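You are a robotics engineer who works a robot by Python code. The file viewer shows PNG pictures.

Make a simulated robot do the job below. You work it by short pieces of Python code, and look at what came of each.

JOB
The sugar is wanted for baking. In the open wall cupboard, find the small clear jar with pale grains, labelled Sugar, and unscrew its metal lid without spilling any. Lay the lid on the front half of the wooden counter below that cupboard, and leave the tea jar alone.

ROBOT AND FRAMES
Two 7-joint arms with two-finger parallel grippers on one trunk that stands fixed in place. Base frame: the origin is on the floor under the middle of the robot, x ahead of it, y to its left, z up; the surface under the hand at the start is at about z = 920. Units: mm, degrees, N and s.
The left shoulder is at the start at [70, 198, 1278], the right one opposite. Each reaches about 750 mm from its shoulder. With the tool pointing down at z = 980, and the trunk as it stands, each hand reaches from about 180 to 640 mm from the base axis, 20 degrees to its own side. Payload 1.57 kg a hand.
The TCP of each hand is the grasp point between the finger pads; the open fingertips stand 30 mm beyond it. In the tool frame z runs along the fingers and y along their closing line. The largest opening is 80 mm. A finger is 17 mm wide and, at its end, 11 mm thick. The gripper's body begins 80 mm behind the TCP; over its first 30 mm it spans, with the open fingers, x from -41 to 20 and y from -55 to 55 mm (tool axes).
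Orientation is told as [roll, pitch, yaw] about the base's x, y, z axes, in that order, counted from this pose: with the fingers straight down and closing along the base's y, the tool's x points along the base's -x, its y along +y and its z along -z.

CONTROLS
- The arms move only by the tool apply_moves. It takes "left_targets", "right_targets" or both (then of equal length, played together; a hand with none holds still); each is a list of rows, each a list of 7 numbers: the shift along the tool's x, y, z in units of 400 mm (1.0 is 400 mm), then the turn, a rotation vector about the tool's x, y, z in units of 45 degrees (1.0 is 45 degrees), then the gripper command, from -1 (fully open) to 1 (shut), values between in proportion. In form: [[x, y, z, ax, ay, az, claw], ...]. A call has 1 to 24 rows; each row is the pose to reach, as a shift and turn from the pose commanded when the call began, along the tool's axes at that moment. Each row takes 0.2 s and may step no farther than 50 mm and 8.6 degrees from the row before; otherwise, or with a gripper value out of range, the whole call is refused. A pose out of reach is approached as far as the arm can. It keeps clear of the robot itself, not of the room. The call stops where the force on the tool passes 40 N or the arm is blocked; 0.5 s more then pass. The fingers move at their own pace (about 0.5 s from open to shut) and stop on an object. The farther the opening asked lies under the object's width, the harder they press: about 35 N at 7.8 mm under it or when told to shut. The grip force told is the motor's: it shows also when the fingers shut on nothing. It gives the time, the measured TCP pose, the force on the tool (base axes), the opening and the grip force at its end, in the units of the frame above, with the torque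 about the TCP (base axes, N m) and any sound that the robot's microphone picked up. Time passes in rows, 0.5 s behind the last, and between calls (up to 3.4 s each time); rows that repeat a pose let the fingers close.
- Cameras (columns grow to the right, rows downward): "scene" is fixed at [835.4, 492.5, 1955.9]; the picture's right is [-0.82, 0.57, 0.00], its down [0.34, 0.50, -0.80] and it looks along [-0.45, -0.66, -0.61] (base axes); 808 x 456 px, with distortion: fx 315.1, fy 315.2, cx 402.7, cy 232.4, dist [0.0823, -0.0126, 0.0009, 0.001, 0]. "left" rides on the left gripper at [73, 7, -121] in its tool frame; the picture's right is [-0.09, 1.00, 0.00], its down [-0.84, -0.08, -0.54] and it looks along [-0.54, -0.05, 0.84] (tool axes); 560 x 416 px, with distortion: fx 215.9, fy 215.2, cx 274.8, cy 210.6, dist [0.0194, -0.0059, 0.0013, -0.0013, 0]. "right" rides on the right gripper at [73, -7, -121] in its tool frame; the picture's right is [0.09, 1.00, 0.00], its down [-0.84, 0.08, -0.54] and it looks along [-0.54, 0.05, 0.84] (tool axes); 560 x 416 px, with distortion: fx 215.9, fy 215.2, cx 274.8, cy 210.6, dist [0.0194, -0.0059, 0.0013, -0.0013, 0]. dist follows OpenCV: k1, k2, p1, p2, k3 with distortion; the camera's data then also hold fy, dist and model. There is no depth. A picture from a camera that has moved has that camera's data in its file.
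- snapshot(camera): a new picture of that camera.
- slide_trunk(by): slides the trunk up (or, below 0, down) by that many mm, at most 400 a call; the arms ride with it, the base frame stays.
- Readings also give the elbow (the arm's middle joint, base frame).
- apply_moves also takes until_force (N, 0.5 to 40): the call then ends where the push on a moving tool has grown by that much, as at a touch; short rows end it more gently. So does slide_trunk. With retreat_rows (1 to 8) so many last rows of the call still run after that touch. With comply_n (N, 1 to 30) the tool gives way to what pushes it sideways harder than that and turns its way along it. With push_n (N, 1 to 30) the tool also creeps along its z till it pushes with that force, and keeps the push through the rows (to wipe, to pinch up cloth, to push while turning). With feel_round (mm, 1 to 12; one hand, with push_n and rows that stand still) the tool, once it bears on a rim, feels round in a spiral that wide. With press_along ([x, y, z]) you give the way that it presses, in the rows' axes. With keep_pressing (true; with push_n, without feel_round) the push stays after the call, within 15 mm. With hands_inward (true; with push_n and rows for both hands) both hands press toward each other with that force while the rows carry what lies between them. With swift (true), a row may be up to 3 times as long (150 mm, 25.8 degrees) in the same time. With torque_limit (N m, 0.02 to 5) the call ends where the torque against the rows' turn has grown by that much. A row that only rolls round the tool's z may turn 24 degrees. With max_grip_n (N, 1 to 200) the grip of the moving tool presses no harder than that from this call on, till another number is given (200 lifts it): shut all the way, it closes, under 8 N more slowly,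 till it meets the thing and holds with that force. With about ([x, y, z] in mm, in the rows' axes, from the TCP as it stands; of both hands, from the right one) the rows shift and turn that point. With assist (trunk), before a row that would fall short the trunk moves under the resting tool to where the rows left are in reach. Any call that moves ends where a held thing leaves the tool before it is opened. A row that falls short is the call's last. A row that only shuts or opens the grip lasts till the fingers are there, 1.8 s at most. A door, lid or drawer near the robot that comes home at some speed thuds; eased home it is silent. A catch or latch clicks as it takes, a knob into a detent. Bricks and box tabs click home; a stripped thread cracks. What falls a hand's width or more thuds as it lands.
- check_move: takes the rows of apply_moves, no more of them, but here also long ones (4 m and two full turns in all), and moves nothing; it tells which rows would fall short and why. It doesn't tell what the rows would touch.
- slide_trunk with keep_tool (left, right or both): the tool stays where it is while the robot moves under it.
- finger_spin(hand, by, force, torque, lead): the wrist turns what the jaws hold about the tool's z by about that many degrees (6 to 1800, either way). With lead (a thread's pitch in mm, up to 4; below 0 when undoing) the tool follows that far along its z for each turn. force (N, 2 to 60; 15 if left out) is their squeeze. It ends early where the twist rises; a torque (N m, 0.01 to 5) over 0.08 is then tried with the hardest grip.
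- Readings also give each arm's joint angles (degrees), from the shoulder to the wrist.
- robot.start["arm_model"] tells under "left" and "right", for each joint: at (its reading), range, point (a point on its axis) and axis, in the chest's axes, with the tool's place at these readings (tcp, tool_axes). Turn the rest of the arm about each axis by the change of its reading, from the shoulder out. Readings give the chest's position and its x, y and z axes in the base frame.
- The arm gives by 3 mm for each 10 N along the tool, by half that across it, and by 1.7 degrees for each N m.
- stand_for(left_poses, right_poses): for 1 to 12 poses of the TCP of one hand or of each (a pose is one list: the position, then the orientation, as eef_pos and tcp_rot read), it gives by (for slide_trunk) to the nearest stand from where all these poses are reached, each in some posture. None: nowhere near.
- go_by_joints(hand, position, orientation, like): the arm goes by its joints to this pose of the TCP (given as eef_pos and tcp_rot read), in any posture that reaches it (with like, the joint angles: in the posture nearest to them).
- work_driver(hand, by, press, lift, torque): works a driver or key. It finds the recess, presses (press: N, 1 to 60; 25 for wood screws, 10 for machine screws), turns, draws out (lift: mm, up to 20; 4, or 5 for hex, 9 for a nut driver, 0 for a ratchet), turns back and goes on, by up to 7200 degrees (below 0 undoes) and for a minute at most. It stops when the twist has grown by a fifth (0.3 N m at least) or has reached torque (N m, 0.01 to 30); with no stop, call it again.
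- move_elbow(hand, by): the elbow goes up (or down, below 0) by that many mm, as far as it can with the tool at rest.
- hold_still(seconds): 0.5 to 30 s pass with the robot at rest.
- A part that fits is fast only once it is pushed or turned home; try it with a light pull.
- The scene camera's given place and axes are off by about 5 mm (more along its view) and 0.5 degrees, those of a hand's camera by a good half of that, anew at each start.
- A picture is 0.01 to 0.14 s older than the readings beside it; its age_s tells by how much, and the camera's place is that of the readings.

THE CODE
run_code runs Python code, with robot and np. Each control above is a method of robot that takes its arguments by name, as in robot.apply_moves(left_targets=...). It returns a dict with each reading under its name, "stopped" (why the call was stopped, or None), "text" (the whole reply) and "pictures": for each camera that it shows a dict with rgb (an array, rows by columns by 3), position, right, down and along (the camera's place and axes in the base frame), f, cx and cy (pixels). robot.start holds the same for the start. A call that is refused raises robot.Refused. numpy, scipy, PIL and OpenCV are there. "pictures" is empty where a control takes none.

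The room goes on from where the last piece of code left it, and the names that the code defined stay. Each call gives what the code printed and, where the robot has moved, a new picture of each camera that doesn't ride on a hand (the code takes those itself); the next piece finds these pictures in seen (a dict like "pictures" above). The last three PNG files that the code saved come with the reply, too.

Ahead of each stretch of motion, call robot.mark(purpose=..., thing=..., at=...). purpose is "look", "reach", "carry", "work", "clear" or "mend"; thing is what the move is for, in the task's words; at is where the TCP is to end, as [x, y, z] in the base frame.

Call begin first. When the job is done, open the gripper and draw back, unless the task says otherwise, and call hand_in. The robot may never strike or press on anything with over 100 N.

Request:
begin()

```text
The code runs in /workdir/runs/start0.
clock: 0.0
left_eef_pos: [386.8, 197.3, 1440.8]
left_tcp_rot: [0.0, -0.1, 0.0]
left_ft_force: [0.5, 0.0, -0.5]
left_moment: [-0.02, 0.04, 0.0]
left_finger_gap: 80.1
left_gripper_force: 0.1
left_joint angles: [168.1, 22.4, -134.0, 70.1, 153.2, -115.2, 33.2]
left_elbow: [137.2, 275.9, 1508.0]
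right_eef_pos: [177.2, -519.7, 1335.7]
right_tcp_rot: [0.0, 0.0, 0.0]
right_ft_force: [-0.6, 0.5, -0.5]
right_moment: [0.0, 0.02, 0.0]
right_finger_gap: 80.1
right_gripper_force: 0.0
right_joint angles: [125.3, 8.6, 53.8, 97.0, 49.1, 109.9, 55.4]
right_elbow: [259.9, -255.4, 1432.3]
trunk travel left (down, up): [-852.0, 88.0]
chest position: [1.9, -1.7, 1278.4]
chest axes: [[1.0, 0.0, -0.0018], [0.0, 1.0, 0.0007], [0.0018, -0.0007, 1.0]]
at 0 s; pictures: scene
```

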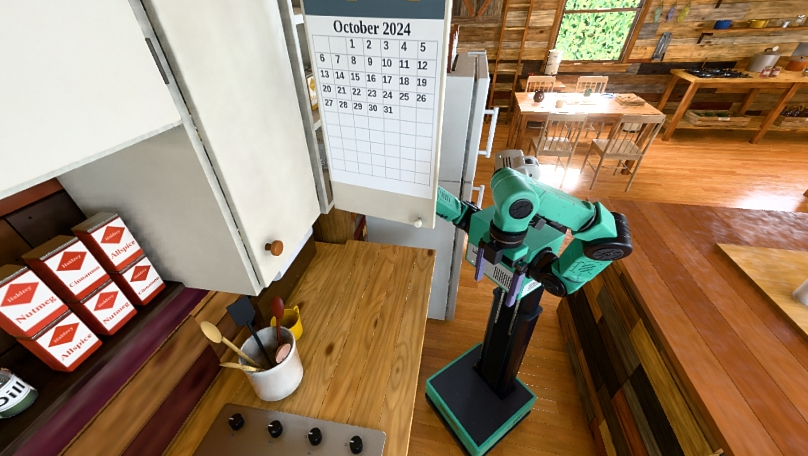

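```python
from PIL import Image
import cv2, json
print({k:v for k,v in robot.start.items() if k not in('pictures',)})
def snap(c,name=None,scale=2):
    r=robot.snapshot(camera=c)
    p=r['pictures'][c]
    im=Image.fromarray(p['rgb']); im=im.resize((im.width*scale,im.height*scale),Image.LANCZOS); im.save((name or c)+'.png')
    return p
P={}
for c in ['scene','left','right']:
    P[c+'0']=snap(c)
    print({k:v for k,v in P[c+'0'].items() if k!='rgb'})
```

```text
{'stopped': None, 'text': 'clock: 0.0\nleft_eef_pos: [386.8, 197.3, 1440.8]\nleft_tcp_rot: [0.0, -0.1, 0.0]\nleft_ft_force: [0.5, 0.0, -0.5]\nleft_moment: [-0.02, 0.04, 0.0]\nleft_finger_gap: 80.1\nleft_gripper_force: 0.1\nleft_joint angles: [168.1, 22.4, -134.0, 70.1, 153.2, -115.2, 33.2]\nleft_elbow: [137.2, 275.9, 1508.0]\nright_eef_pos: [177.2, -519.7, 1335.7]\nright_tcp_rot: [0.0, 0.0, 0.0]\nright_ft_force: [-0.6, 0.5, -0.5]\nright_moment: [0.0, 0.02, 0.0]\nright_finger_gap: 80.1\nright_gripper_force: 0.0\nright_joint angles: [125.3, 8.6, 53.8, 97.0, 49.1, 109.9, 55.4]\nright_elbow: [259.9, -255.4, 1432.3]\ntrunk travel left (down, up): [-852.0, 88.0]\nchest position: [1.9, -1.7, 1278.4]\nchest axes: [[1.0, 0.0, -0.0018], [0.0, 1.0, 0.0007], [0.0018, -0.0007, 1.0]]', 'clock': 0.0, 'left_eef_pos': [386.8, 197.3, 1440.8], 'left_tcp_rot': [0.0, -0.1, 0.0], 'left_ft_force': [0.5, 0.0, -0.5], 'left_moment': [-0.02, 0.04, 0.0], 'left_finger_gap': 80.1, 'left_gripper_force': 0.1, 'left_joint angles': [168.1, 22.4, -134.0, 70.1, 153.2, -115.2, 33.2], 'left_elbow': [137.2, 275.9, 1508.0], 'right_eef_pos': [177.2, -519.7, 1335.7], 'right_tcp_rot': [0.0, 0.0, 0.0], 'right_ft_force': [-0.6, 0.5, -0.5], 'right_moment': [0.0, 0.02, 0.0], 'right_finger_gap': 80.1, 'right_gripper_force': 0.0, 'right_joint angles': [125.3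, 8.6, 53.8, 97.0, 49.1, 109.9, 55.4], 'right_elbow': [259.9, -255.4, 1432.3], 'trunk travel left (down, up)': [-852.0, 88.0], 'chest position': [1.9, -1.7, 1278.4], 'chest axes': [[1.0, 0.0, -0.0018], [0.0, 1.0, 0.0007], [0.0018, -0.0007, 1.0]], 'arm_model': {'left': {'at': [168.13, 22.44, -134.02, 70.06, 153.2, -115.17, 33.18], 'range': [[-66.0, 170.0], [-23.0, 147.0], [-147.0, 147.0], [2.0, 144.0], [-164.0, 164.0], [-115.0, 115.0], [-172.0, 172.0]], 'point': [[67.7, 134.4, 0.3], [67.7, 199.2, 0.3], [81.9, 227.9, 68.1], [135.3, 276.3, 229.8], [202.3, 247.5, 291.3], [380.3, 199.7, 374.4], [380.5, 199.6, 319.4]], 'axis': [[0.0, -1.0, 0.0007], [-0.979, 0.0001, 0.204], [-0.1885, -0.3823, -0.9046], [0.6499, 0.642, -0.4068], [-0.7564, 0.4944, -0.4283], [-0.5468, -0.8372, -0.0007], [-0.0031, 0.0012, 1.0]], 'slides': [False, False, False, False, False, False, False], 'tcp': [381.0, 199.4, 164.4], 'tool_axes': [[-1.0, -0.0005, -0.0031], [-0.0005, 1.0, -0.0012], [0.0031, -0.0012, -1.0]]}, 'right': {'at': [125.28, 8.59, 53.82, 97.02, 49.1, 109.86, 55.37], 'range': [[-66.0, 170.0], [-23.0, 147.0], [-147.0, 147.0], [2.0, 144.0], [-164.0, 164.0], [-115.0, 115.0], [-172.0, 172.0]], 'point': [[67.7, -132.6, 0.5], [67.7, -197.5, 0.6], [128.2, -208.6, 43.5], [256.9, -256.9, 155.1], [228.8, -334.3, 203.2], [172.3, -516.9, 269.2], [172.5, -517.0, 214.2]], 'axis': [[0.0, -1.0, 0.0007], [0.579, -0.0006, -0.8153], [0.8062, -0.149, 0.5726], [0.3955, -0.5842, -0.7087], [-0.5353, -0.7736, 0.339], [0.8231, -0.5679, 0.0037], [0.0034, -0.0015, -1.0]], 'slides': [False, False, False, False, False, False, False], 'tcp': [173.0, -517.2, 59.2], 'tool_axes': [[-1.0, -0.0004, -0.0034], [-0.0004, 1.0, -0.0015], [0.0034, -0.0015, -1.0]]}}}
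{'position': array([ 835.4,  492.5, 1955.9]), 'right': array([-0.8247,  0.5656,  0.    ]), 'down': array([ 0.3425,  0.4993, -0.7959]), 'along': array([-0.4502, -0.6563, -0.6055]), 'f': 315.1, 'cx': 402.7, 'cy': 232.4, 'fy': 315.2, 'dist': array([ 0.0823, -0.0126,  0.0009,  0.001 ,  0.    ]), 'model': 'radial', 'age_s': 0.049}
{'position': array([ 313. ,  204.8, 1561.4]), 'right': array([9.190e-02, 9.958e-01, 7.000e-04]), 'down': array([ 0.8376, -0.0777,  0.5408]), 'along': array([ 0.5386, -0.0491, -0.8411]), 'f': 215.9, 'cx': 274.8, 'cy': 210.6, 'fy': 215.2, 'dist': array([ 0.0194, -0.0059,  0.0013, -0.0013,  0.    ]), 'model': 'radial', 'age_s': 0.036}
{'position': array([ 104. , -525.6, 1456.7]), 'right': array([-9.310e-02,  9.956e-01, -2.000e-04]), 'down': array([0.8362, 0.0783, 0.5427]), 'along': array([ 0.5404,  0.0505, -0.8399]), 'f': 215.9, 'cx': 274.8, 'cy': 210.6, 'fy': 215.2, 'dist': array([ 0.0194, -0.0059,  0.0013, -0.0013,  0.    ]), 'model': 'radial', 'age_s': 0.04}
at 0 s; pictures: scene.png, left.png, right.png
```

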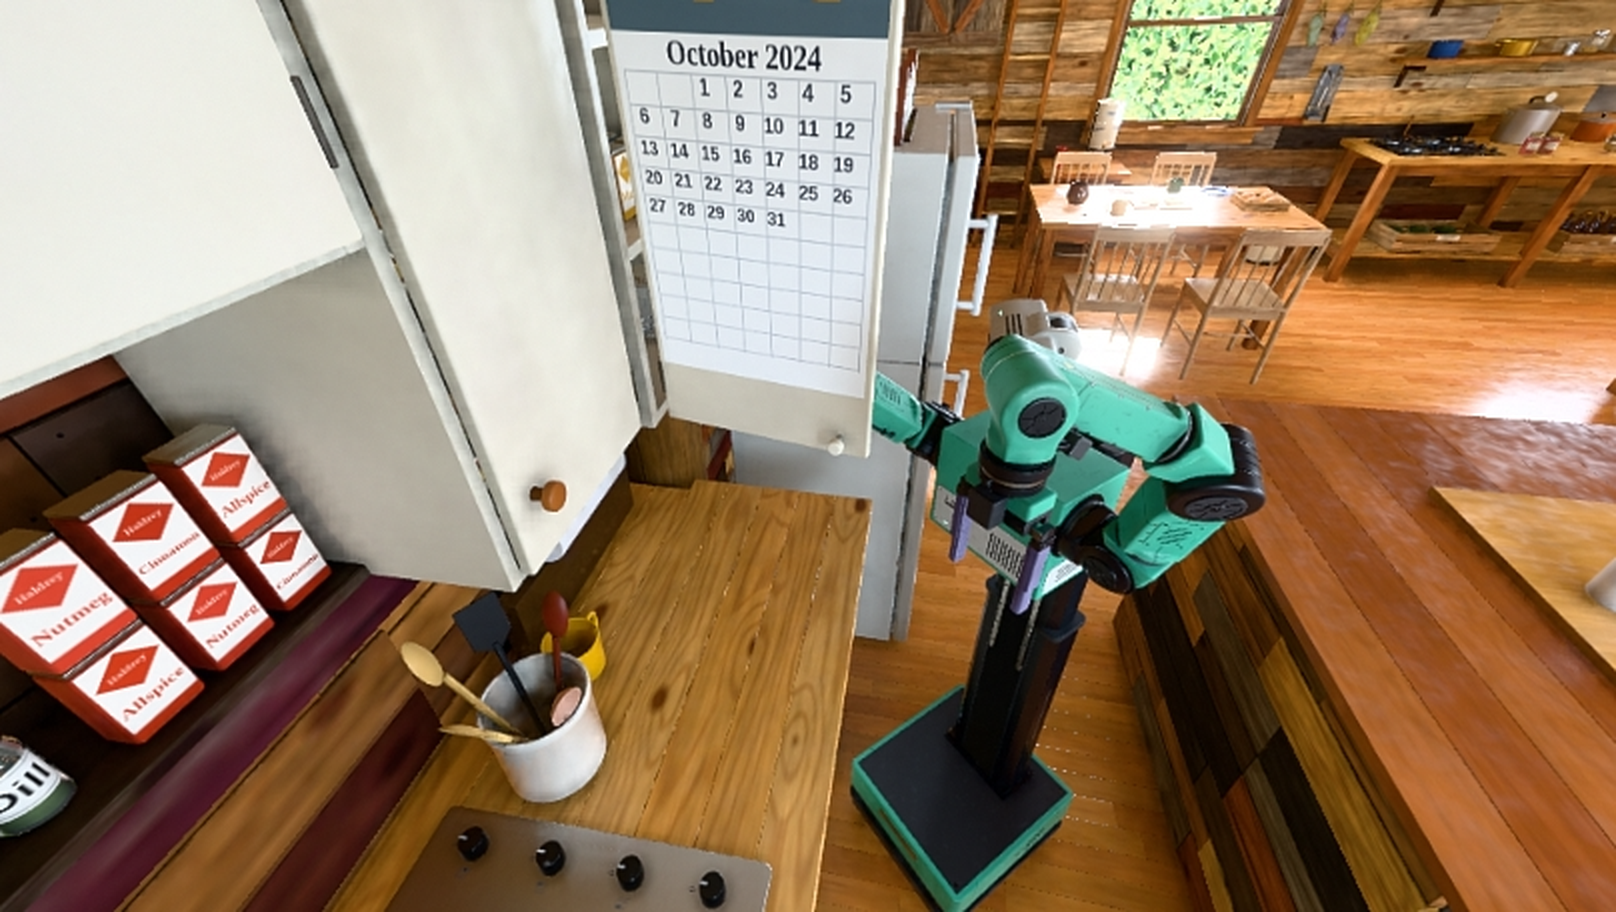

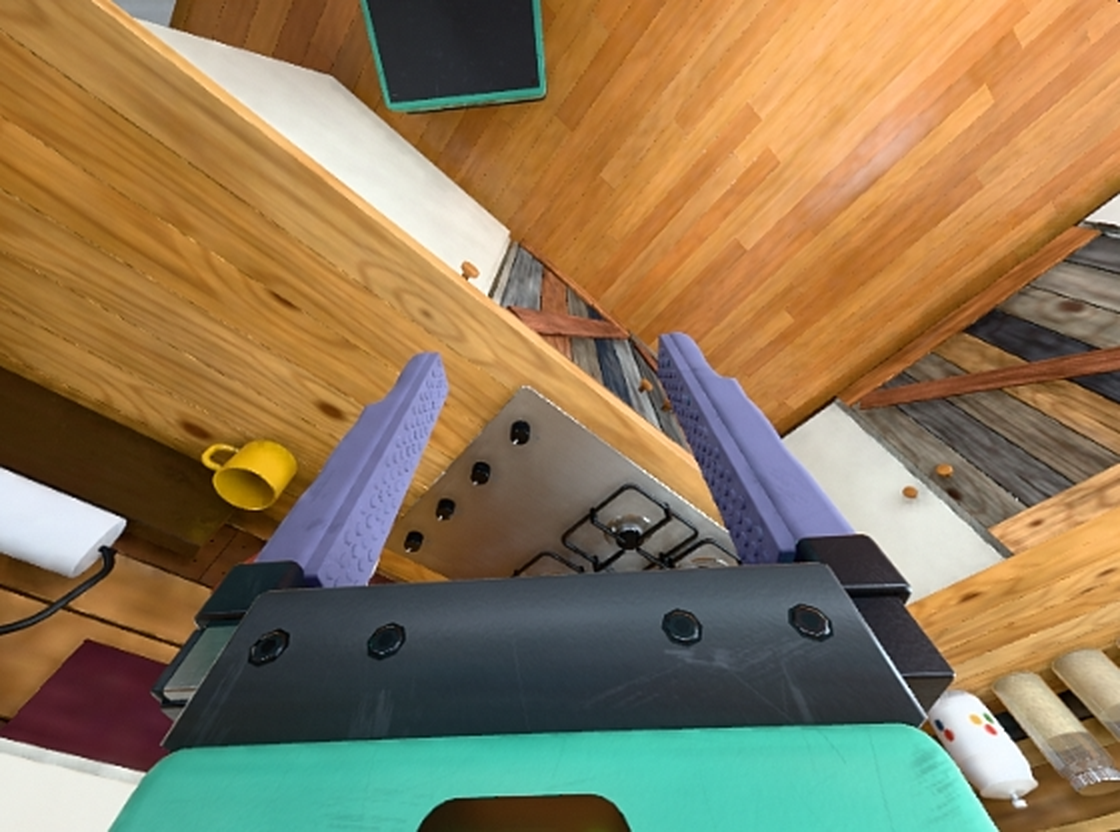

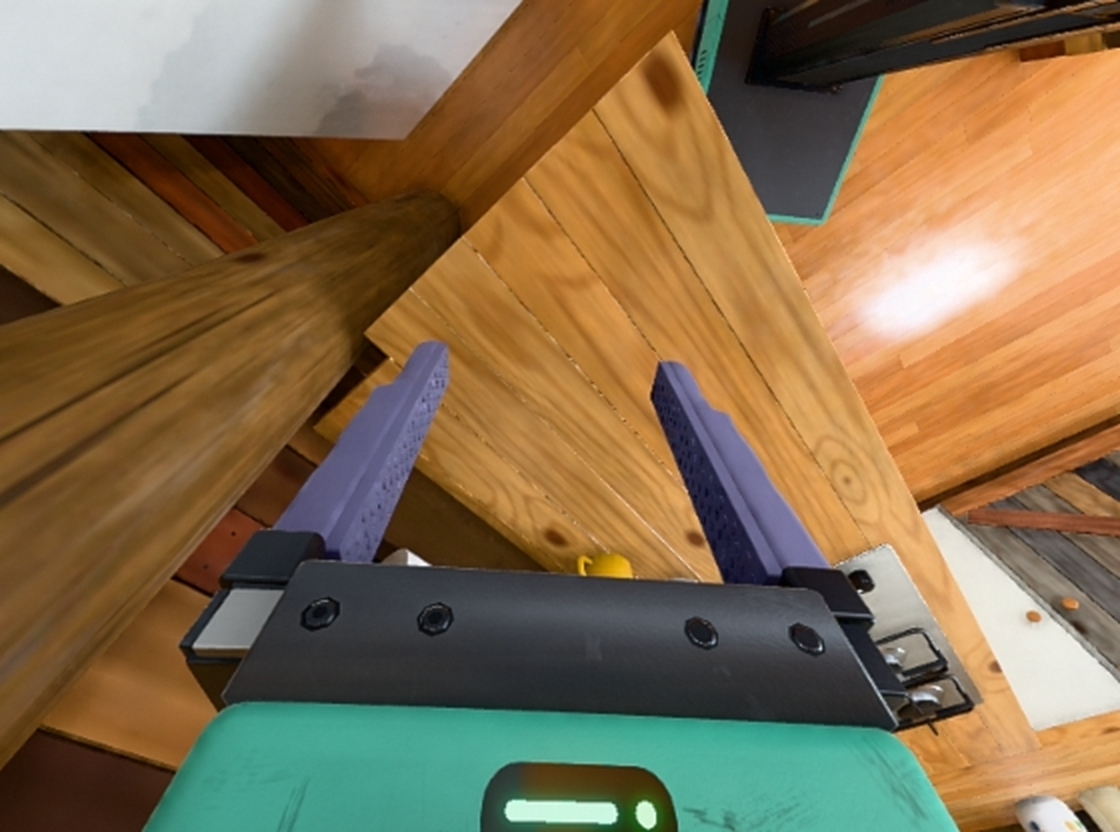

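```python
from scipy.spatial.transform import Rotation as Rot
def ray(p,u,v):
    K=np.array([[p['f'],0,p['cx']],[0,p['fy'],p['cy']],[0,0,1]])
    x,y=cv2.undistortPoints(np.array([[[u,v]]],float),K,np.array(p['dist']))[0,0]
    d=p['right']*x+p['down']*y+p['along']
    return np.array(p['position'],float),d/np.linalg.norm(d)
def onz(p,u,v,z):
    o,d=ray(p,u,v); return o+d*(z-o[2])/d[2]
def proj(p,X):
    X=np.atleast_2d(np.array(X,float))-p['position']
    c=np.stack([X@p['right'],X@p['down'],X@p['along']],1)
    K=np.array([[p['f'],0,p['cx']],[0,p['fy'],p['cy']],[0,0,1]])
    return cv2.projectPoints(c,np.zeros(3),np.zeros(3),K,np.array(p['dist']))[0][:,0]
def tri(obs):
    A=np.zeros((3,3));b=np.zeros(3);R=[]
    for p,u,v in obs:
        o,d=ray(p,u,v);M=np.eye(3)-np.outer(d,d);A+=M;b+=M@o;R.append((o,M))
    X=np.linalg.solve(A,b)
    return X,[round(float(np.linalg.norm(M@(X-o))),1) for o,M in R]
np.set_printoptions(precision=1,suppress=True)
S=P['scene0'];L=P['left0'];Rr=P['right0']
print('counter corner',onz(S,870/2,498/2,920),onz(Rr,672/2,32/2,920),tri([(S,435,249),(Rr,336,16)]))
print('counter edge',onz(S,815/2,910/2,920),onz(Rr,920/2,510/2,920),onz(L,130/2,0,920),onz(L,690/2,450/2,920))
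print('counter end',onz(S,695/2,480/2,920),onz(Rr,366/2,333/2,920),onz(Rr,315/2,428/2,920))
print('hob corner',tri([(S,772/2,865/2),(L,526/2,385/2),(Rr,889/2,545/2)]))
print('mug',tri([(S,575/2,650/2),(L,255/2,472/2)]))
for n,(u,v) in dict(doorbl=(668,415),doorbr=(868,457),door_top_r=(905,0),door_top_l=(603,0),cupb=(655,428),cupb2=(520,590),cupb3=(640,425),shelf=(632,255),shelf2=(597,42)).items():
    print(n,[onz(S,u/2,v/2,z) for z in (1300,1350,1400,1450)])
```

```text
counter corner [   8.7 -423.1  920. ] [   8.6 -420.   920. ] (array([   9.7, -420.9,  922.2]), [0.8, 0.8])
counter edge [628.9 214.1 920. ] [568.3 146.1 920. ] [ 144.6 -229.9  920. ] [810.5 419.3 920. ]
counter end [ 341.5 -740.   920. ] [ 334.9 -743.9  920. ] [ 493.5 -838.9  920. ]
hob corner (array([649.8, 134.8, 922.3]), [0.8, 2.6, 2.8])
mug (array([ 769.2, -375.7,  942.5]), [0.0, 0.0])
doorbl [array([ 475.3, -496.5, 1300. ]), array([ 502.8, -421.1, 1350. ]), array([ 530.2, -345.7, 1400. ]), array([ 557.7, -270.3, 1450. ])]
doorbr [array([ 244.9, -175.2, 1300. ]), array([ 289.9, -124.3, 1350. ]), array([ 334.9,  -73.4, 1400. ]), array([ 379.9,  -22.5, 1450. ])]
door_top_r [array([-12487.3, -14566.4,   1300. ]), array([-11471.7, -13418.4,   1350. ]), array([-10456.1, -12270.5,   1400. ]), array([ -9440.5, -11122.5,   1450. ])]
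door_top_l [array([ -5959.2, -17874.2,   1300. ]), array([ -5441.2, -16474.1,   1350. ]), array([ -4923.3, -15074. ,   1400. ]), array([ -4405.3, -13673.9,   1450. ])]
cupb [array([ 513.9, -469.1, 1300. ]), array([ 538.4, -395.8, 1350. ]), array([ 562.9, -322.5, 1400. ]), array([ 587.4, -249.2, 1450. ])]
cupb2 [array([ 821.2, -206.6, 1300. ]), array([ 822.3, -153.3, 1350. ]), array([ 823.4, -100. , 1400. ]), array([ 824.5,  -46.7, 1450. ])]
cupb3 [array([ 532.7, -494. , 1300. ]), array([ 555.8, -418.8, 1350. ]), array([ 578.8, -343.6, 1400. ]), array([ 601.9, -268.4, 1450. ])]
shelf [array([  189.7, -1364.7,  1300. ]), array([  238.9, -1223.1,  1350. ]), array([  288.1, -1081.5,  1400. ]), array([ 337.3, -939.9, 1450. ])]
shelf2 [array([-2119. , -7895.7,  1300. ]), array([-1893.8, -7256.3,  1350. ]), array([-1668.5, -6616.8,  1400. ]), array([-1443.3, -5977.4,  1450. ])]
at 0 s; pictures: none, as the robot has not moved
```

```python
th=np.radians(45.4)
A=np.array([np.cos(th),np.sin(th),0]);N=np.array([np.sin(th),-np.cos(th),0]);Z=np.array([0,0,1.])
def room(X): X=np.array(X,float); return np.stack([X@A,X@N,X@Z],-1)
def base(a,n,z): return A*a+N*n+Z*z
def onn(p,u,v,n):
    o,d=ray(p,u,v); return o+d*(n-o@N)/(d@N)
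for n,(u,v) in dict(cupb=(655,428),cupb2=(520,590),cupb3=(640,425),shelf=(632,255),shelf2=(597,42),box=(625,220),box2=(620,150)).items():
    print(n,[room(onn(S,u/2,v/2,nn)) for nn in (600,630,660)])
print('side bottom back',[room(onz(S,370/2,572/2,z)) for z in (1350,1400,1450)])
print('left cam cupboard', [room(onz(L,0,738/2,z)) for z in (1350,1400,1450)],[room(onz(L,145/2,772/2,z)) for z in (1350,1400,1450)])
def crop(p,box,scale,name):
    im=Image.fromarray(p['rgb']).crop(box); im=im.resize((im.width*scale,im.height*scale),Image.BICUBIC); im.save(name)
crop(S,(260,0,420,240),5,'c.png')
AM=robot.start['arm_model']
CH=dict(p=np.array(robot.start['chest position']),R=np.array(robot.start['chest axes']).T)
def fk(hand,q,ch=None):
    ch=ch or CH
    m=AM[hand];R=np.eye(3);t=np.zeros(3);pts=[];axs=[]
    for i in range(7):
        p=np.array(m['point'][i]);ax=np.array(m['axis'][i]);ax=ax/np.linalg.norm(ax)
        pts.append(R@p+t);axs.append(R@ax)
        Ri=Rot.from_rotvec(ax*np.radians(q[i]-m['at'][i])).as_matrix()
        t=R@(p-Ri@p)+t;R=R@Ri
    tcp=R@np.array(m['tcp'])+t;T=R@np.array(m['tool_axes']).T
    return ch['R']@tcp+ch['p'],ch['R']@T,np.array(pts)@ch['R'].T+ch['p'],np.array(axs)@ch['R'].T
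R0=np.diag([-1.,1,-1])
def rpy2R(r): return Rot.from_euler('xyz',r,degrees=True).as_matrix()@R0
def R2rpy(R): return Rot.from_matrix(R@R0.T).as_euler('xyz',degrees=True)
for h in ('left','right'):
    t,R,pts,axs=fk(h,AM[h]['at']);print(h,t,R2rpy(R));print(room(pts))
    t,R,pts,axs=fk(h,[0]*7);print(t,R,pts,axs)
```

```text
cupb [array([ 221.2,  600. , 1440. ]), array([ 160. ,  630. , 1395.9]), array([  98.8,  660. , 1351.8])]
cupb2 [array([ 566.6,  600. , 1477.1]), array([ 534.9,  630. , 1436.2]), array([ 503.2,  660. , 1395.2])]
cupb3 [array([ 264.2,  600. , 1473.4]), array([ 206.7,  630. , 1432.1]), array([ 149.1,  660. , 1390.9])]
shelf [array([ 199. ,  600. , 1683.2]), array([ 135.9,  630. , 1659.9]), array([  72.8,  660. , 1636.6])]
shelf2 [array([ 191.3,  600. , 1895.1]), array([ 127.5,  630. , 1889.9]), array([  63.8,  660. , 1884.7])]
box [array([ 201.1,  600. , 1725.2]), array([ 138.2,  630. , 1705.5]), array([  75.3,  660. , 1685.7])]
box2 [array([ 181.8,  600. , 1795.7]), array([ 117.2,  630. , 1782. ]), array([  52.7,  660. , 1768.3])]
side bottom back [array([ 469.6,  891.4, 1350. ]), array([ 508.2,  838.4, 1400. ]), array([ 546.8,  785.4, 1450. ])]
left cam cupboard [array([ 255. ,  860.6, 1350. ]), array([ 281.2,  675.7, 1400. ]), array([ 307.3,  490.9, 1450. ])] [array([ 395.9,  860.2, 1350. ]), array([ 388.7,  675.5, 1400. ]), array([ 381.6,  490.7, 1450. ])]
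left [ 383.2  197.6 1442.3] [-0.  -0.1  0. ]
[[ 143.4  -43.6 1278.7]
 [ 189.5  -89.1 1278.7]
 [ 220.   -99.  1346.5]
 [ 292.   -94.7 1508.1]
 [ 318.6  -26.7 1569.5]
 [ 409.6  133.8 1652.3]
 [ 409.7  133.9 1597.3]]
[ 69.6 254.8 533.7] [[-1. -0. -0.]
 [-0.  1. -0.]
 [ 0. -0. -1.]] [[  69.6  132.7 1278.7]
 [  69.6  197.5 1278.6]
 [  69.5  197.5 1203.6]
 [  97.3  197.5 1028.8]
 [  69.5  197.5  937.5]
 [  69.5  254.8  743.7]
 [  69.6  254.8  688.7]] [[ 0. -1.  0.]
 [ 1. -0. -0.]
 [ 0.  0.  1.]
 [ 0. -1.  0.]
 [ 0.  0.  1.]
 [ 0. -1.  0.]
 [ 0.  0.  1.]]
right [ 175.  -518.9 1336.9] [-0.  -0.1  0. ]
[[ -46.8  143.9 1278.7]
 [ -93.   189.4 1278.7]
 [ -58.4  240.4 1321.5]
 [  -2.3  366.1 1432.9]
 [ -77.1  400.5 1481. ]
 [-246.7  488.6 1546.9]
 [-246.7  488.8 1491.9]]
[  69.5 -256.5  533.7] [[-1.  0. -0.]
 [ 0.  1.  0.]
 [ 0.  0. -1.]] [[  69.6 -134.3 1278.7]
 [  69.6 -199.2 1278.7]
 [  69.6 -199.1 1203.7]
 [  97.4 -199.1 1028.8]
 [  69.7 -199.2  937.6]
 [  69.6 -256.6  743.7]
 [  69.6 -256.6  688.7]] [[ 0. -1.  0.]
 [-1. -0.  0.]
 [-0. -0. -1.]
 [ 0. -1. -0.]
 [-0.  0. -1.]
 [-0. -1. -0.]
 [-0.  0. -1.]]
at 0 s; pictures: c.png
```

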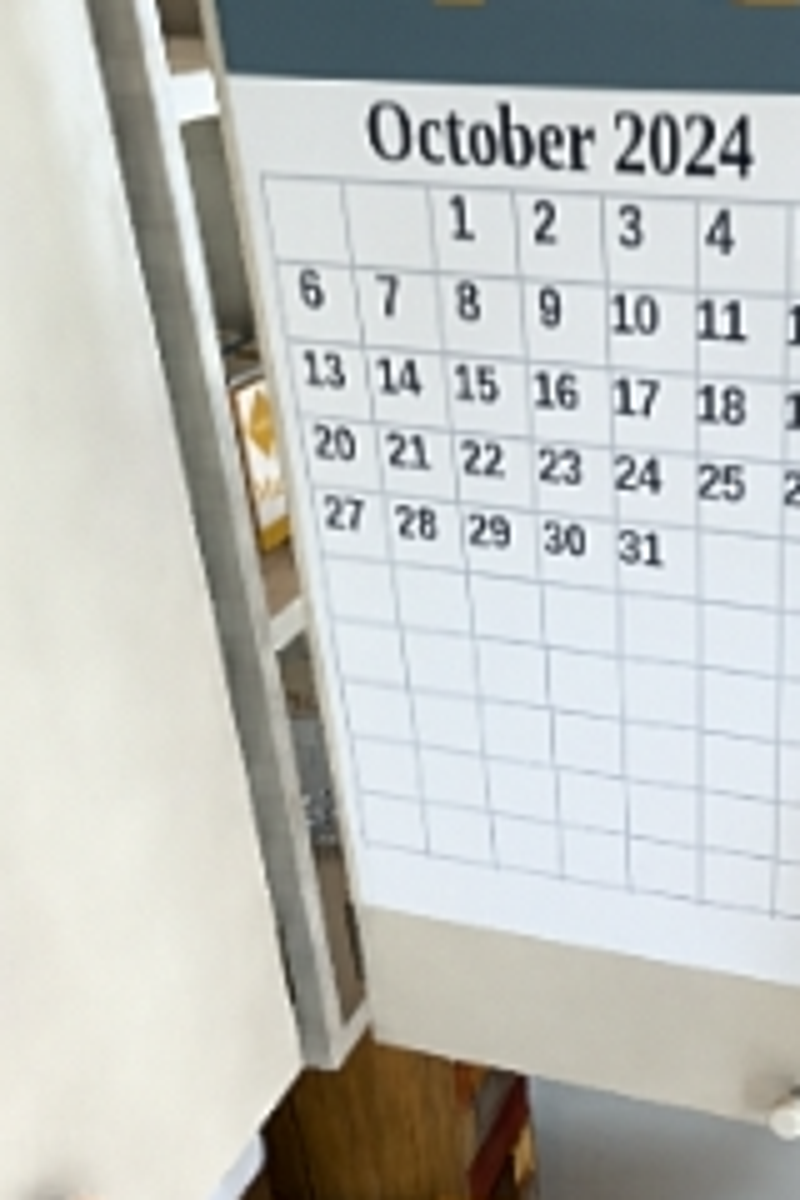

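```python
from scipy.optimize import least_squares
print('fridge', room(onz(Rr,405/2,138/2,0)), room(onz(Rr,0,130/2,0)),room(onz(S,905/2,640/2,0)))
print('post', room(onz(Rr,440/2,195/2,0)),room(onz(Rr,460/2,215/2,0)))
def chest(dz): return dict(p=CH['p']+np.array([0,0,dz]),R=CH['R'])
def ik(hand,p,R,q0,ch=None,w=0.02):
    rg=np.array(AM[hand]['range'])
    q0=np.clip(q0,rg[:,0]+.01,rg[:,1]-.01)
    def f(q):
        t,T,_,_=fk(hand,q,ch)
        return np.r_[t-p,Rot.from_matrix(T@R.T).as_rotvec()*300,w*(q-q0)]
    s=least_squares(f,q0,bounds=(rg[:,0],rg[:,1]),max_nfev=60)
    return s.x,np.linalg.norm(s.fun[:6])
def margin(hand,q):
    rg=np.array(AM[hand]['range']);return min((q-rg[:,0]).min(),(rg[:,1]-q).min())
def Rside(yaw,pitch,up=1):
    # yaw: from N toward A ; pitch: down positive
    y=np.radians(yaw);p=np.radians(pitch)
    h=N*np.cos(y)+A*np.sin(y);z=h*np.cos(p)-Z*np.sin(p);x=(Z*np.cos(p)+h*np.sin(p))*up
    return np.stack([x,np.cross(z,x),z],1)
rng=np.random.default_rng(0)
def sols(hand,p,R,dz,n=14):
    rg=np.array(AM[hand]['range']);out=[]
    for i in range(n):
        q0=np.array(AM[hand]['at']) if i==0 else rng.uniform(rg[:,0],rg[:,1])*0.8
        q,e=ik(hand,p,R,q0,chest(dz))
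        if e<2: out.append(q)
    return out
for dz in (0,-150):
  for n_ in (480,700):
    print(dz,n_)
    for q in sols('right',base(-40,n_,1490),Rside(0,0),dz,10):
        print('  ',q,round(margin('right',q)),room(fk('right',q,chest(dz))[2][3]))
```

```text
fridge [-567.2  747.9    0. ] [-1292.5  1587.5     0. ] [-597.   146.5    0. ]
post [-409.1  779.4    0. ] [-333.5  773.4    0. ]
0 480
   [  16.6   98.1   57.4  132.7 -127.6  111.6   49.1] 3 [-268.4  359.1 1339.1]
   [ 79.9 -23.    4.  131.  -66.  -95.8 148. ] 0 [ 138.2  287.3 1265.5]
   [  47.7  111.5   22.   131.4 -117.5  100.4   57.5] 13 [-296.1  309.1 1365.9]
   [  -2.3   96.6   77.1  133.  -129.7  113.5   47.2] 1 [-261.5  367.5 1334. ]
0 700
   [ 72.4   6.6  38.5 110.7 158.7  75.5 -31.6] 5 [  43.8  393.5 1225.1]
   [ 99.6 -23.   66.8 113.4 144.4  54.1 -64.4] 0 [ 124.7  304.6 1329.5]
   [  16.9  147.    -9.5   94.6 -115.1   39.8   77.7] 0 [-216.5  263.5 1484.7]
   [ 75.7   3.2  22.6  99.  -34.7 -72.6 166.3] 6 [  63.2  383.  1242.1]
   [  21.5  116.5   10.    96.6 -131.3   60.3   58.5] 31 [-262.5  333.  1396.3]
   [ 68.5  14.7  34.  109.7 163.5  78.7 -24.1] 0 [  12.5  408.  1212.9]
   [  58.1   48.5   -3.4  105.8   -2.   -83.8 -153.3] 19 [-115.7  431.4 1214.1]
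   [ 77.7   0.1  25.2  98.5 -37.1 -70.9 163.5] 8 [  73.4  375.8 1250.1]
   [   2.9   96.3   24.7  111.5   24.8  -72.3 -114.2] 33 [-252.5  379.5 1318.8]
-150 480
   [109.3 -17.1  18.7 116.5 114.8  98.3 -46.1] 6 [ 107.1  299.9 1233.6]
   [ 108.5    3.9   -6.9   96.8  -42.5 -112.7  167.3] 2 [  57.3  361.2 1234.2]
   [108.9 -15.2  17.7 116.4 116.2  99.9 -45.4] 8 [ 103.6  306.9 1232.6]
   [ 154.    59.   -68.2   97.5 -141.9  115.    26.7] 0 [-196.1  370.9 1268.9]
   [113.9 -23.   16.9  93.3 -71.1 -91.9 153.9] 0 [ 113.4  270.2 1247.5]
   [113.9 -23.   16.9  93.3 -71.1 -91.9 153.9] 0 [ 113.4  270.2 1247.4]
   [ 108.7    1.2   -4.7   96.3  -45.6 -110.9  165.5] 4 [  65.   353.7 1234.9]
   [111.2 -23.   22.4 116.8 110.4  93.3 -48.1] 0 [ 116.4  276.5 1237.3]
   [  21.4  129.6   49.1   93.5 -111.9   94.4   41.8] 17 [-253.6  281.8 1298.6]
-150 700
   [111.3   0.1  42.4  80.8 131.4  67.4 -37. ] 23 [  51.8  363.3 1238.4]
   [ 118.6   53.6  -36.4   66.8 -164.    80.6   10. ] 0 [-137.   417.1 1225.9]
   [ -14.2  124.7   64.1   59.9 -126.9   66.4   28.6] 22 [-192.8  360.6 1283.4]
   [  -1.5  133.    35.9   58.2 -109.9   57.6   33.4] 14 [-195.9  329.4 1310.4]
   [   7.5  142.6    7.4   83.3   68.3  -48.9 -113.3] 4 [-198.2  294.9 1331.1]
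   [ 103.8   28.8  -12.5   67.3  -14.   -81.1 -172. ] 0 [ -28.3  419.  1208.1]
   [109.2   7.7  17.2  61.5 -43.2 -71.1 172. ] 0 [  34.7  378.3 1234.8]
   [109.2   7.7  17.2  61.5 -43.2 -71.1 172. ] 0 [  34.7  378.3 1234.8]
at 0 s; pictures: none, as the robot has not moved
```

```python
from scipy.spatial.transform import Slerp
from scipy.interpolate import CubicSpline, PchipInterpolator
ST=dict(robot.start)
def upd(r,show=True):
    global CH
    ST.update({k:v for k,v in r.items() if k!='pictures'})
    CH=dict(p=np.array(ST['chest position']),R=np.array(ST['chest axes']).T)
    if show: print(r['text'])
    return r
def pose(h): return np.array(ST[h+'_eef_pos'],float),rpy2R(ST[h+'_tcp_rot'])
def Q(h): return np.array(ST[h+'_joint angles'],float)
def rows_for(start,poses,g):
    p0,R0_=start;out=[]
    gs=np.broadcast_to(g,(len(poses),))
    for (p,R),gi in zip(poses,gs):
        out.append([*map(float,R0_.T@(p-p0)/400),*map(float,Rot.from_matrix(R0_.T@R).as_rotvec(degrees=True)/45),float(gi)])
    return out
def ease(n,k=0.25):
    t=(np.arange(n)+.5)/n;v=np.minimum(1,np.minimum(t,1-t)/k*0.8+0.2);return np.cumsum(v)/v.sum()
def path(way,n,ts=None,k=0.25):
    if ts is None:
        d=[max(np.linalg.norm(b[0]-a[0])/50,Rot.from_matrix(a[1].T@b[1]).magnitude()*57.3/8.6,1e-3) for a,b in zip(way,way[1:])]
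        ts=np.r_[0,np.cumsum(d)]/sum(d)
    f=PchipInterpolator(ts,room(np.array([w[0] for w in way])));s=Slerp(ts,Rot.from_matrix([w[1] for w in way]))
    return [(base(*f(t)),s(min(t,ts[-1])).as_matrix()) for t in ease(n,k)]
def steps(start,ps):
    al=[start]+ps
    return round(max(np.linalg.norm(b[0]-a[0]) for a,b in zip(al,al[1:])),1),round(max(Rot.from_matrix(a[1].T@b[1]).magnitude()*57.3 for a,b in zip(al,al[1:])),1)
def sim(h,ps,q=None,dz=0,every=3):
    q=Q(h) if q is None else q
    for i,(p,R) in enumerate(ps):
        q,e=ik(h,p,R,q,chest(dz),w=0.1)
        pts=fk(h,q,chest(dz))[2]
        if every and (i%every==every-1 or i==len(ps)-1): print(i,'tcp',room(p),'q',q.round(),'m',round(margin(h,q)),'e',round(e),'elb',room(pts[3]).round(),'wr',room(pts[5]).round())
    return q
o,d=ray(S,510,160);print('head',o+d*(0-o[1])/d[1])
goal=(base(-90,500,1510),Rside(8,0))
for dz in (0,-120):
    s=pose('right');s=(s[0]+Z*dz,s[1])
    ps=path([s,goal],24);print(dz,steps(s,ps));sim('right',ps,dz=dz)
ps=path([pose('right'),goal],24)
print(robot.check_move(right_targets=rows_for(pose('right'),ps,-1))['text'])
```

```text
head [ 151.5   -0.  1594.8]
0 (np.float64(12.2), 8.0)
2 tcp [-235.9  491.6 1346.6] q [123.   2.  53. 101.  50. 105.  50.] m 10 e 0 elb [  23.  354. 1429.] wr [-214.  479. 1555.]
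5 tcp [-216.4  492.8 1368.4] q [119. -10.  50. 110.  51.  96.  40.] m 13 e 0 elb [  69.  323. 1417.] wr [-156.  448. 1565.]
8 tcp [-192.1  494.1 1395.6] q [114. -23.  44. 121.  56.  85.  24.] m 0 e 0 elb [ 111.  282. 1393.] wr [-102.  403. 1562.]
11 tcp [-167.8  495.5 1422.9] q [ 98. -23.  30. 133.  73.  87.   1.] m 0 e 0 elb [ 129.  293. 1336.] wr [ -71.  357. 1547.]
14 tcp [-143.5  496.9 1450.1] q [ 91. -23.  24. 142.  91.  88. -20.] m 0 e 0 elb [ 133.  295. 1308.] wr [ -65.  318. 1528.]
17 tcp [-119.2  498.3 1477.3] q [ 83.   5.  21. 144. 125. 115. -32.] m 0 e 7 elb [  60.  389. 1275.] wr [ -81.  299. 1521.]
20 tcp [ -99.7  499.4 1499.1] q [ 88.   1.  29. 144. 138. 115. -48.] m 0 e 7 elb [  71.  379. 1294.] wr [-105.  294. 1515.]
23 tcp [ -90.  500. 1510.] q [ 92.  -4.  33. 144. 142. 115. -59.] m 0 e 2 elb [  83.  366. 1310.] wr [-119.  293. 1512.]
-120 (np.float64(17.3), 8.0)
2 tcp [-235.9  491.6 1234.1] q [124.   3.  52.  99.  49. 106.  51.] m 9 e 0 elb [  21.  353. 1312.] wr [-214.  479. 1443.]
5 tcp [-216.4  492.8 1270.9] q [122.  -8.  48. 105.  50.  99.  41.] m 15 e 0 elb [  60.  323. 1307.] wr [-156.  448. 1467.]
8 tcp [-192.1  494.1 1316.9] q [120. -21.  44. 111.  52.  88.  27.] m 2 e 0 elb [  95.  281. 1297.] wr [-102.  403. 1483.]
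11 tcp [-167.8  495.5 1362.9] q [112. -23.  32. 118.  66.  86.   5.] m 0 e 0 elb [ 115.  280. 1268.] wr [ -71.  357. 1487.]
14 tcp [-143.5  496.9 1408.8] q [108. -23.  27. 123.  82.  86. -16.] m 0 e 0 elb [ 119.  282. 1256.] wr [ -65.  318. 1487.]
17 tcp [-119.2  498.3 1454.8] q [111. -23.  28. 125.  99.  88. -38.] m 0 e 0 elb [ 115.  279. 1268.] wr [ -81.  295. 1490.]
20 tcp [ -99.7  499.4 1491.6] q [118. -22.  33. 122. 111.  92. -55.] m 1 e 0 elb [ 104.  274. 1290.] wr [-105.  290. 1501.]
23 tcp [ -90.  500. 1510.] q [122. -21.  37. 118. 116.  95. -62.] m 2 e 0 elb [  94.  273. 1304.] wr [-119.  292. 1510.]
right hand would fall short: row 17, 18, 19, 20, 21, 22, 23, 24 (row 17: joint 4, 6 at its end (1 is at the shoulder); short by 4.0 mm and 4.0 degrees; another posture of the arm reaches the last pose; with assist the robot looks for a place from which the rows are in reach)
at 0 s; pictures: scene
```

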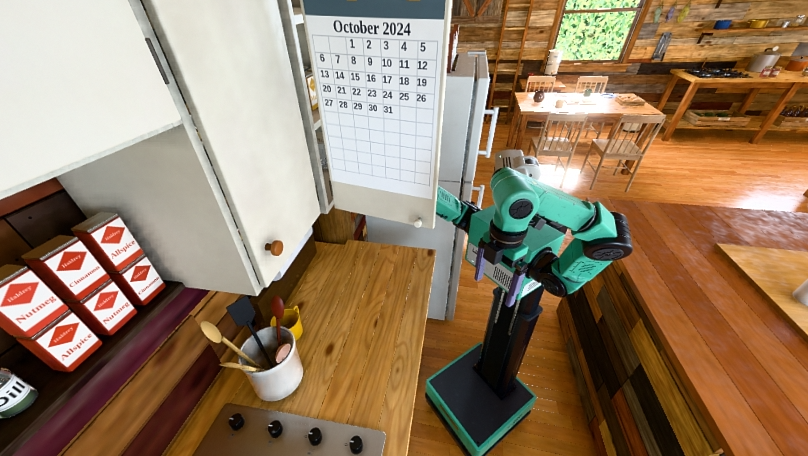

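```python
for dz in (-120,-160,-200):
  for yaw,a_ in ((20,-130),):
    goal=(base(a_,510,1500-dz),Rside(yaw,0))
    s=pose('right')
    ps=path([s,goal],24);print(dz,yaw,steps(s,ps));q=sim('right',[(p+Z*dz,R) for p,R in ps],dz=dz,every=6)
    print(robot.check_move(right_targets=rows_for(s,ps,-1))['text'])
    for aj in (-100,0,80):
        ps2=ps[2::3]+path([goal,(base(aj-30,590,1470-dz),Rside(15,5)),(base(aj,720,1470-dz),Rside(15,5))],6)
        ps2+=path([ps2[-1],(base(aj-40,560,1485-dz),Rside(15,5))],3)
        ps2+=path([ps2[-1],(base(aj-40,520,1300-dz),Rside(45,5)),(base(150,380,1080-dz),Rside(100,5))],7)
        print(aj,robot.check_move(right_targets=rows_for(s,ps2,-1))['text'])
```

```text
-120 20 (np.float64(16.0), 8.5)
5 tcp [-223.9  494.6 1269. ] q [123.  -8.  49. 106.  51.  97.  38.] m 15 e 0 elb [  57.  322. 1311.] wr [-167.  442. 1464.]
11 tcp [-187.8  500.5 1357.9] q [117. -23.  37. 122.  72.  83.  -3.] m 0 e 0 elb [ 107.  275. 1286.] wr [-110.  346. 1477.]
17 tcp [-151.7  506.5 1446.7] q [124. -22.  41. 126. 104.  90. -51.] m 1 e 0 elb [  93.  266. 1310.] wr [-151.  299. 1477.]
23 tcp [-130.  510. 1500.] q [137. -16.  50. 115. 117. 101. -76.] m 7 e 0 elb [  51.  266. 1350.] wr [-202.  313. 1500.]
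every row is in reach
-100 right hand would fall short: row 20, 21, 22, 23, 24 (row 20: joint 1, 6 at its end (1 is at the shoulder); short by 40.0 mm and 170.0 degrees; another posture of the arm reaches the last pose; with assist the robot looks for a place from which the rows are in reach)
0 right hand would fall short: row 20, 21, 22, 23, 24 (row 20: joint 6 at its end (1 is at the shoulder); short by 44.0 mm and 187.0 degrees; another posture of the arm reaches the last pose; with assist the robot looks for a place from which the rows are in reach)
80 right hand would fall short: row 20, 21, 22, 23, 24 (row 20: joint 2, 6 at its end (1 is at the shoulder); short by 57.0 mm and 238.0 degrees; another posture of the arm reaches the last pose; with assist the robot looks for a place from which the rows are in reach)
-160 20 (np.float64(18.0), 8.5)
5 tcp [-223.9  494.6 1236.5] q [124.  -7.  48. 104.  51.  98.  39.] m 16 e 0 elb [  53.  322. 1274.] wr [-167.  442. 1432.]
11 tcp [-187.8  500.5 1337.9] q [121. -23.  38. 117.  69.  83.  -0.] m 0 e 0 elb [  99.  268. 1260.] wr [-110.  346. 1457.]
17 tcp [-151.7  506.5 1439.2] q [130. -22.  42. 118. 101.  88. -48.] m 1 e 0 elb [  81.  256. 1288.] wr [-151.  299. 1470.]
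23 tcp [-130.  510. 1500.] q [143. -15.  52. 104. 114.  97. -70.] m 8 e 0 elb [  32.  254. 1327.] wr [-202.  313. 1500.]
every row is in reach
-100 right hand would fall short: row 20, 21, 22, 23, 24 (row 20: joint 6 at its end (1 is at the shoulder); short by 46.0 mm and 186.0 degrees; another posture of the arm reaches the last pose; with assist the robot looks for a place from which the rows are in reach)
0 right hand would fall short: row 20, 21, 22, 23, 24 (row 20: joint 6 at its end (1 is at the shoulder); short by 48.0 mm and 203.0 degrees; another posture of the arm reaches the last pose; with assist the robot looks for a place from which the rows are in reach)
80 right hand would fall short: row 20, 21, 22, 23, 24 (row 20: the arm would meet the robot's body; short by 56.0 mm and 237.0 degrees; another posture of the arm reaches the last pose; with assist the robot looks for a place from which the rows are in reach)
-200 20 (np.float64(19.9), 8.5)
5 tcp [-223.9  494.6 1204. ] q [125.  -7.  48. 102.  51.  99.  39.] m 16 e 0 elb [  50.  322. 1237.] wr [-167.  442. 1399.]
11 tcp [-187.8  500.5 1317.9] q [126. -23.  40. 112.  66.  83.   2.] m 0 e 0 elb [  91.  260. 1235.] wr [-110.  346. 1437.]
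17 tcp [-151.7  506.5 1431.7] q [136. -22.  44. 109.  97.  86. -44.] m 1 e 0 elb [  66.  244. 1266.] wr [-151.  299. 1462.]
23 tcp [-130.  510. 1500.] q [150. -13.  54.  92. 110.  93. -65.] m 10 e 0 elb [   9.  243. 1302.] wr [-202.  313. 1500.]
every row is in reach
-100 right hand would fall short: row 20, 21, 22, 23, 24 (row 20: joint 6 at its end (1 is at the shoulder); short by 49.0 mm and 199.0 degrees; another posture of the arm reaches the last pose; with assist the robot looks for a place from which the rows are in reach)
0 right hand would fall short: row 20, 21, 22, 23, 24 (row 20: joint 6 at its end (1 is at the shoulder); short by 50.0 mm and 216.0 degrees; another posture of the arm reaches the last pose; with assist the robot looks for a place from which the rows are in reach)
80 right hand would fall short: row 20, 21, 22, 23, 24 (row 20: joint 6 at its end (1 is at the shoulder); short by 54.0 mm and 226.0 degrees; another posture of the arm reaches the last pose; with assist the robot looks for a place from which the rows are in reach)
at 0 s; pictures: scene
```

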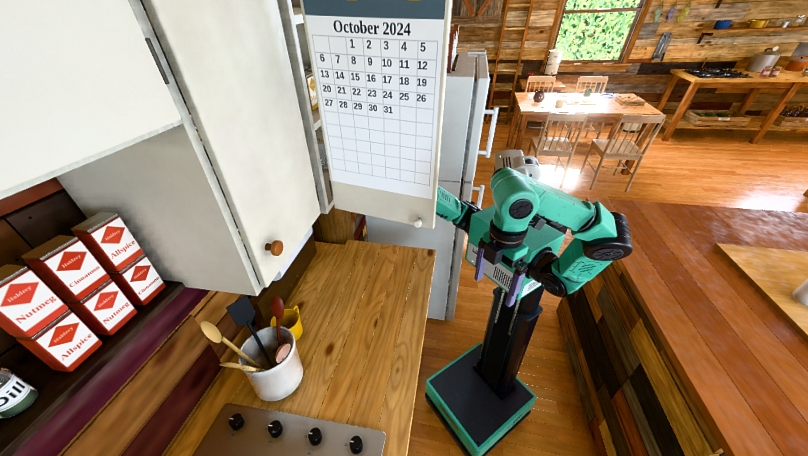

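```python
def rodr(ax,t):
    K=np.array([[0,-ax[2],ax[1]],[ax[2],0,-ax[0]],[-ax[1],ax[0],0]]);return np.eye(3)+np.sin(t)*K+(1-np.cos(t))*K@K
MM={h:dict(p=np.array(AM[h]['point']),ax=np.array(AM[h]['axis'])/np.linalg.norm(AM[h]['axis'],axis=1)[:,None],at=np.array(AM[h]['at']),tcp=np.array(AM[h]['tcp']),T=Rot.from_matrix(np.array(AM[h]['tool_axes']).T).as_matrix(),rg=np.array(AM[h]['range'])) for h in AM}
def fk(hand,q,ch=None):
    ch=ch or CH;m=MM[hand];R=ch['R'].copy();t=ch['p'].copy();pts=np.zeros((7,3));axs=np.zeros((7,3))
    dq=np.radians(np.array(q)-m['at'])
    for i in range(7):
        p=m['p'][i];pts[i]=R@p+t;axs[i]=R@m['ax'][i]
        R=R@rodr(m['ax'][i],dq[i]);t=pts[i]-R@p
    return R@m['tcp']+t,R@m['T'],pts,axs
def ikb(hand,p,R,q0,ch=None,w=0.1,wl=0.3,soft=25):
    rg=MM[hand]['rg'];q0=np.clip(q0,rg[:,0]+.01,rg[:,1]-.01)
    def f(q):
        t,T,_,_=fk(hand,q,ch)
        return np.r_[t-p,cv2.Rodrigues(T@R.T)[0][:,0]*300,w*(q-q0),wl*(np.maximum(0,q-rg[:,1]+soft)+np.minimum(0,q-rg[:,0]-soft))]
    def jac(q):
        t,T,pts,axs=fk(hand,q,ch)
        J=np.vstack([np.cross(axs,t-pts).T,axs.T*300])*np.pi/180
        return np.vstack([J,w*np.eye(7),wl*np.diag(((q>rg[:,1]-soft)|(q<rg[:,0]+soft))*1.)])
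    s=least_squares(f,q0,jac,bounds=(rg[:,0],rg[:,1]),max_nfev=40)
    return s.x,np.linalg.norm(s.fun[:6])
def sim(h,ps,q=None,dz=0,every=3,wl=0.1):
    q=Q(h) if q is None else q
    for i,(p,R) in enumerate(ps):
        q,e=ikb(h,p,R,q,chest(dz),wl=wl)
        pts=fk(h,q,chest(dz))[2]
        if every and (i%every==every-1 or i==len(ps)-1): print(i,'tcp',room(p).round(),'q',q.round(),'m',round(margin(h,q)),'e',round(e),'elb',room(pts[3]).round(),'wr',room(pts[5]).round())
    return q
for dz in (0,-60):
    s=pose('right');s=(s[0]+Z*dz,s[1])
    goal=(base(-130,530,1490),Rside(25,0));aj=0
    ps=path([s,goal],24)
    ps+=path([goal,(base(aj-45,590,1470),Rside(20,5)),(base(aj,710,1470),Rside(20,5))],8)
    ps+=path([ps[-1],(base(aj-50,570,1485),Rside(20,5))],8)
    ps+=path([ps[-1],(base(20,550,1350),Rside(60,5)),(base(90,520,1200),Rside(85,5)),(base(130,450,1060),Rside(100,5))],32)
    print(dz);sim('right',ps,dz=dz,every=4)
    print(robot.check_move(right_targets=rows_for(s,ps[2::3],-1))['text'])
```

```text
0
3 tcp [-234.  495. 1351.] q [131.  -5.  59. 104.  45.  95.  51.] m 18 e 0 elb [  32.  319. 1454.] wr [-203.  468. 1557.]
7 tcp [-212.  502. 1381.] q [118. -18.  49. 121.  59.  85.  24.] m 5 e 0 elb [  93.  295. 1411.] wr [-140.  410. 1555.]
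11 tcp [-188.  511. 1413.] q [ 99. -15.  34. 138.  89.  92. -11.] m 6 e 0 elb [ 109.  326. 1339.] wr [-119.  350. 1529.]
15 tcp [-164.  519. 1445.] q [ 89.   5.  37. 144. 129. 115. -33.] m 0 e 4 elb [  55.  392. 1295.] wr [-144.  319. 1503.]
19 tcp [-141.  526. 1475.] q [106.  -6.  51. 142. 139. 115. -70.] m 0 e 0 elb [  76.  355. 1365.] wr [-192.  323. 1486.]
23 tcp [-130.  530. 1490.] q [122. -11.  60. 138. 132. 115. -92.] m 0 e 0 elb [  69.  318. 1422.] wr [-219.  340. 1490.]
27 tcp [ -40.  598. 1470.] q [ 99. -21.  59. 133. 145.  96. -72.] m 2 e 0 elb [ 122.  309. 1332.] wr [-111.  401. 1488.]
31 tcp [   0.  710. 1470.] q [ 96. -12.  64. 107. 155.  78. -65.] m 9 e 0 elb [ 100.  347. 1316.] wr [ -72.  513. 1488.]
35 tcp [ -25.  640. 1478.] q [ 95. -15.  58. 123. 152.  92. -65.] m 8 e 0 elb [ 109.  335. 1314.] wr [ -97.  443. 1496.]
39 tcp [ -50.  570. 1485.] q [ 96. -14.  50. 135. 146. 106. -67.] m 9 e 0 elb [ 107.  335. 1321.] wr [-122.  373. 1503.]
43 tcp [ -41.  568. 1470.] q [ 98. -16.  55. 136. 148. 110. -72.] m 5 e 0 elb [ 110.  330. 1328.] wr [-133.  381. 1488.]
47 tcp [ -22.  563. 1433.] q [107. -21.  70. 138. 147. 115. -87.] m 0 e 0 elb [ 114.  308. 1358.] wr [-151.  399. 1451.]
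51 tcp [   6.  555. 1377.] q [ 130.  -22.   96.  141.  132.  115. -116.] m 0 e 0 elb [  89.  274. 1430.] wr [-161.  429. 1396.]
55 tcp [  40.  544. 1311.] q [ 150.   -9.  118.  141.  112.  106. -142.] m 3 e 0 elb [  14.  276. 1489.] wr [-153.  463. 1329.]
59 tcp [  79.  528. 1229.] q [ 148.    7.  131.  136.  102.  102. -160.] m 8 e 0 elb [ -27.  331. 1476.] wr [-127.  492. 1247.]
63 tcp [ 106.  502. 1151.] q [ 135.   16.  141.  129.   97.  101. -172.] m 0 e 1 elb [ -28.  379. 1430.] wr [-103.  503. 1170.]
67 tcp [ 123.  469. 1090.] q [ 113.    4.  144.  122.  108.  115. -172.] m 0 e 21 elb [  51.  380. 1357.] wr [ -75.  506. 1118.]
71 tcp [ 130.  450. 1060.] q [ 107.    2.  146.  118.  110.  115. -172.] m 0 e 34 elb [  62.  380. 1331.] wr [ -60.  507. 1091.]
right hand would fall short: row 6, 17, 18, 19, 20, 21, 22, 23, 24 (row 6: joint 4, 6 at its end (1 is at the shoulder); short by 26.0 mm and 22.0 degrees; another posture of the arm reaches the last pose; with assist the robot looks for a place from which the rows are in reach)
-60
3 tcp [-234.  495. 1297.] q [132.  -5.  59. 102.  44.  96.  52.] m 18 e 0 elb [  30.  318. 1396.] wr [-203.  468. 1502.]
7 tcp [-212.  502. 1338.] q [121. -18.  48. 117.  57.  86.  25.] m 5 e 0 elb [  87.  293. 1361.] wr [-140.  410. 1512.]
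11 tcp [-188.  511. 1383.] q [105. -14.  33. 131.  85.  92.  -9.] m 9 e 0 elb [ 104.  321. 1303.] wr [-119.  350. 1499.]
15 tcp [-164.  519. 1427.] q [104. -10.  35. 137. 113. 101. -39.] m 7 e 0 elb [  92.  338. 1301.] wr [-143.  317. 1481.]
19 tcp [-141.  526. 1469.] q [116.  -9.  47. 132. 129. 109. -68.] m 6 e 0 elb [  73.  329. 1346.] wr [-192.  323. 1480.]
23 tcp [-130.  530. 1490.] q [128. -11.  55. 126. 128. 111. -84.] m 4 e 0 elb [  56.  306. 1384.] wr [-219.  340. 1490.]
27 tcp [ -40.  598. 1470.] q [107. -17.  53. 122. 138.  96. -67.] m 6 e 0 elb [ 106.  317. 1305.] wr [-111.  401. 1488.]
31 tcp [   0.  710. 1470.] q [103.  -7.  59.  97. 148.  79. -58.] m 16 e 0 elb [  81.  357. 1290.] wr [ -72.  513. 1488.]
35 tcp [ -25.  640. 1478.] q [102. -10.  52. 112. 146.  93. -60.] m 13 e 0 elb [  91.  346. 1289.] wr [ -97.  443. 1496.]
39 tcp [ -50.  570. 1485.] q [104. -10.  44. 123. 140. 106. -62.] m 9 e 0 elb [  91.  340. 1300.] wr [-122.  373. 1503.]
43 tcp [ -41.  568. 1470.] q [106. -12.  49. 125. 142. 109. -67.] m 6 e 0 elb [  93.  335. 1304.] wr [-133.  381. 1488.]
47 tcp [ -22.  563. 1433.] q [111. -17.  61. 128. 142. 115. -79.] m 0 e 0 elb [ 100.  316. 1319.] wr [-151.  399. 1451.]
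51 tcp [   6.  555. 1377.] q [ 130.  -23.   86.  133.  129.  115. -104.] m 0 e 0 elb [  87.  269. 1375.] wr [-161.  430. 1396.]
55 tcp [  40.  544. 1311.] q [ 150.  -16.  110.  136.  112.  108. -129.] m 7 e 0 elb [  31.  252. 1428.] wr [-153.  463. 1329.]
59 tcp [  79.  528. 1229.] q [ 154.   -1.  126.  136.  101.  103. -149.] m 8 e 0 elb [ -16.  291. 1436.] wr [-127.  492. 1247.]
63 tcp [ 106.  502. 1151.] q [ 147.   11.  136.  133.   94.   99. -164.] m 8 e 0 elb [ -37.  342. 1411.] wr [-103.  502. 1169.]
67 tcp [ 123.  469. 1090.] q [ 155.   39.  144.  131.   76.   75. -172.] m 0 e 1 elb [-144.  379. 1376.] wr [ -84.  494. 1109.]
71 tcp [ 130.  450. 1060.] q [ 160.   56.  144.  129.   63.   61. -171.] m 1 e 0 elb [-202.  388. 1328.] wr [ -76.  486. 1078.]
right hand would fall short: row 17, 18, 19, 20, 21, 22, 23, 24 (row 17: joint 6 at its end (1 is at the shoulder); short by 27.0 mm and 202.0 degrees; another posture of the arm reaches the last pose; with assist the robot looks for a place from which the rows are in reach)
at 0 s; pictures: scene
```

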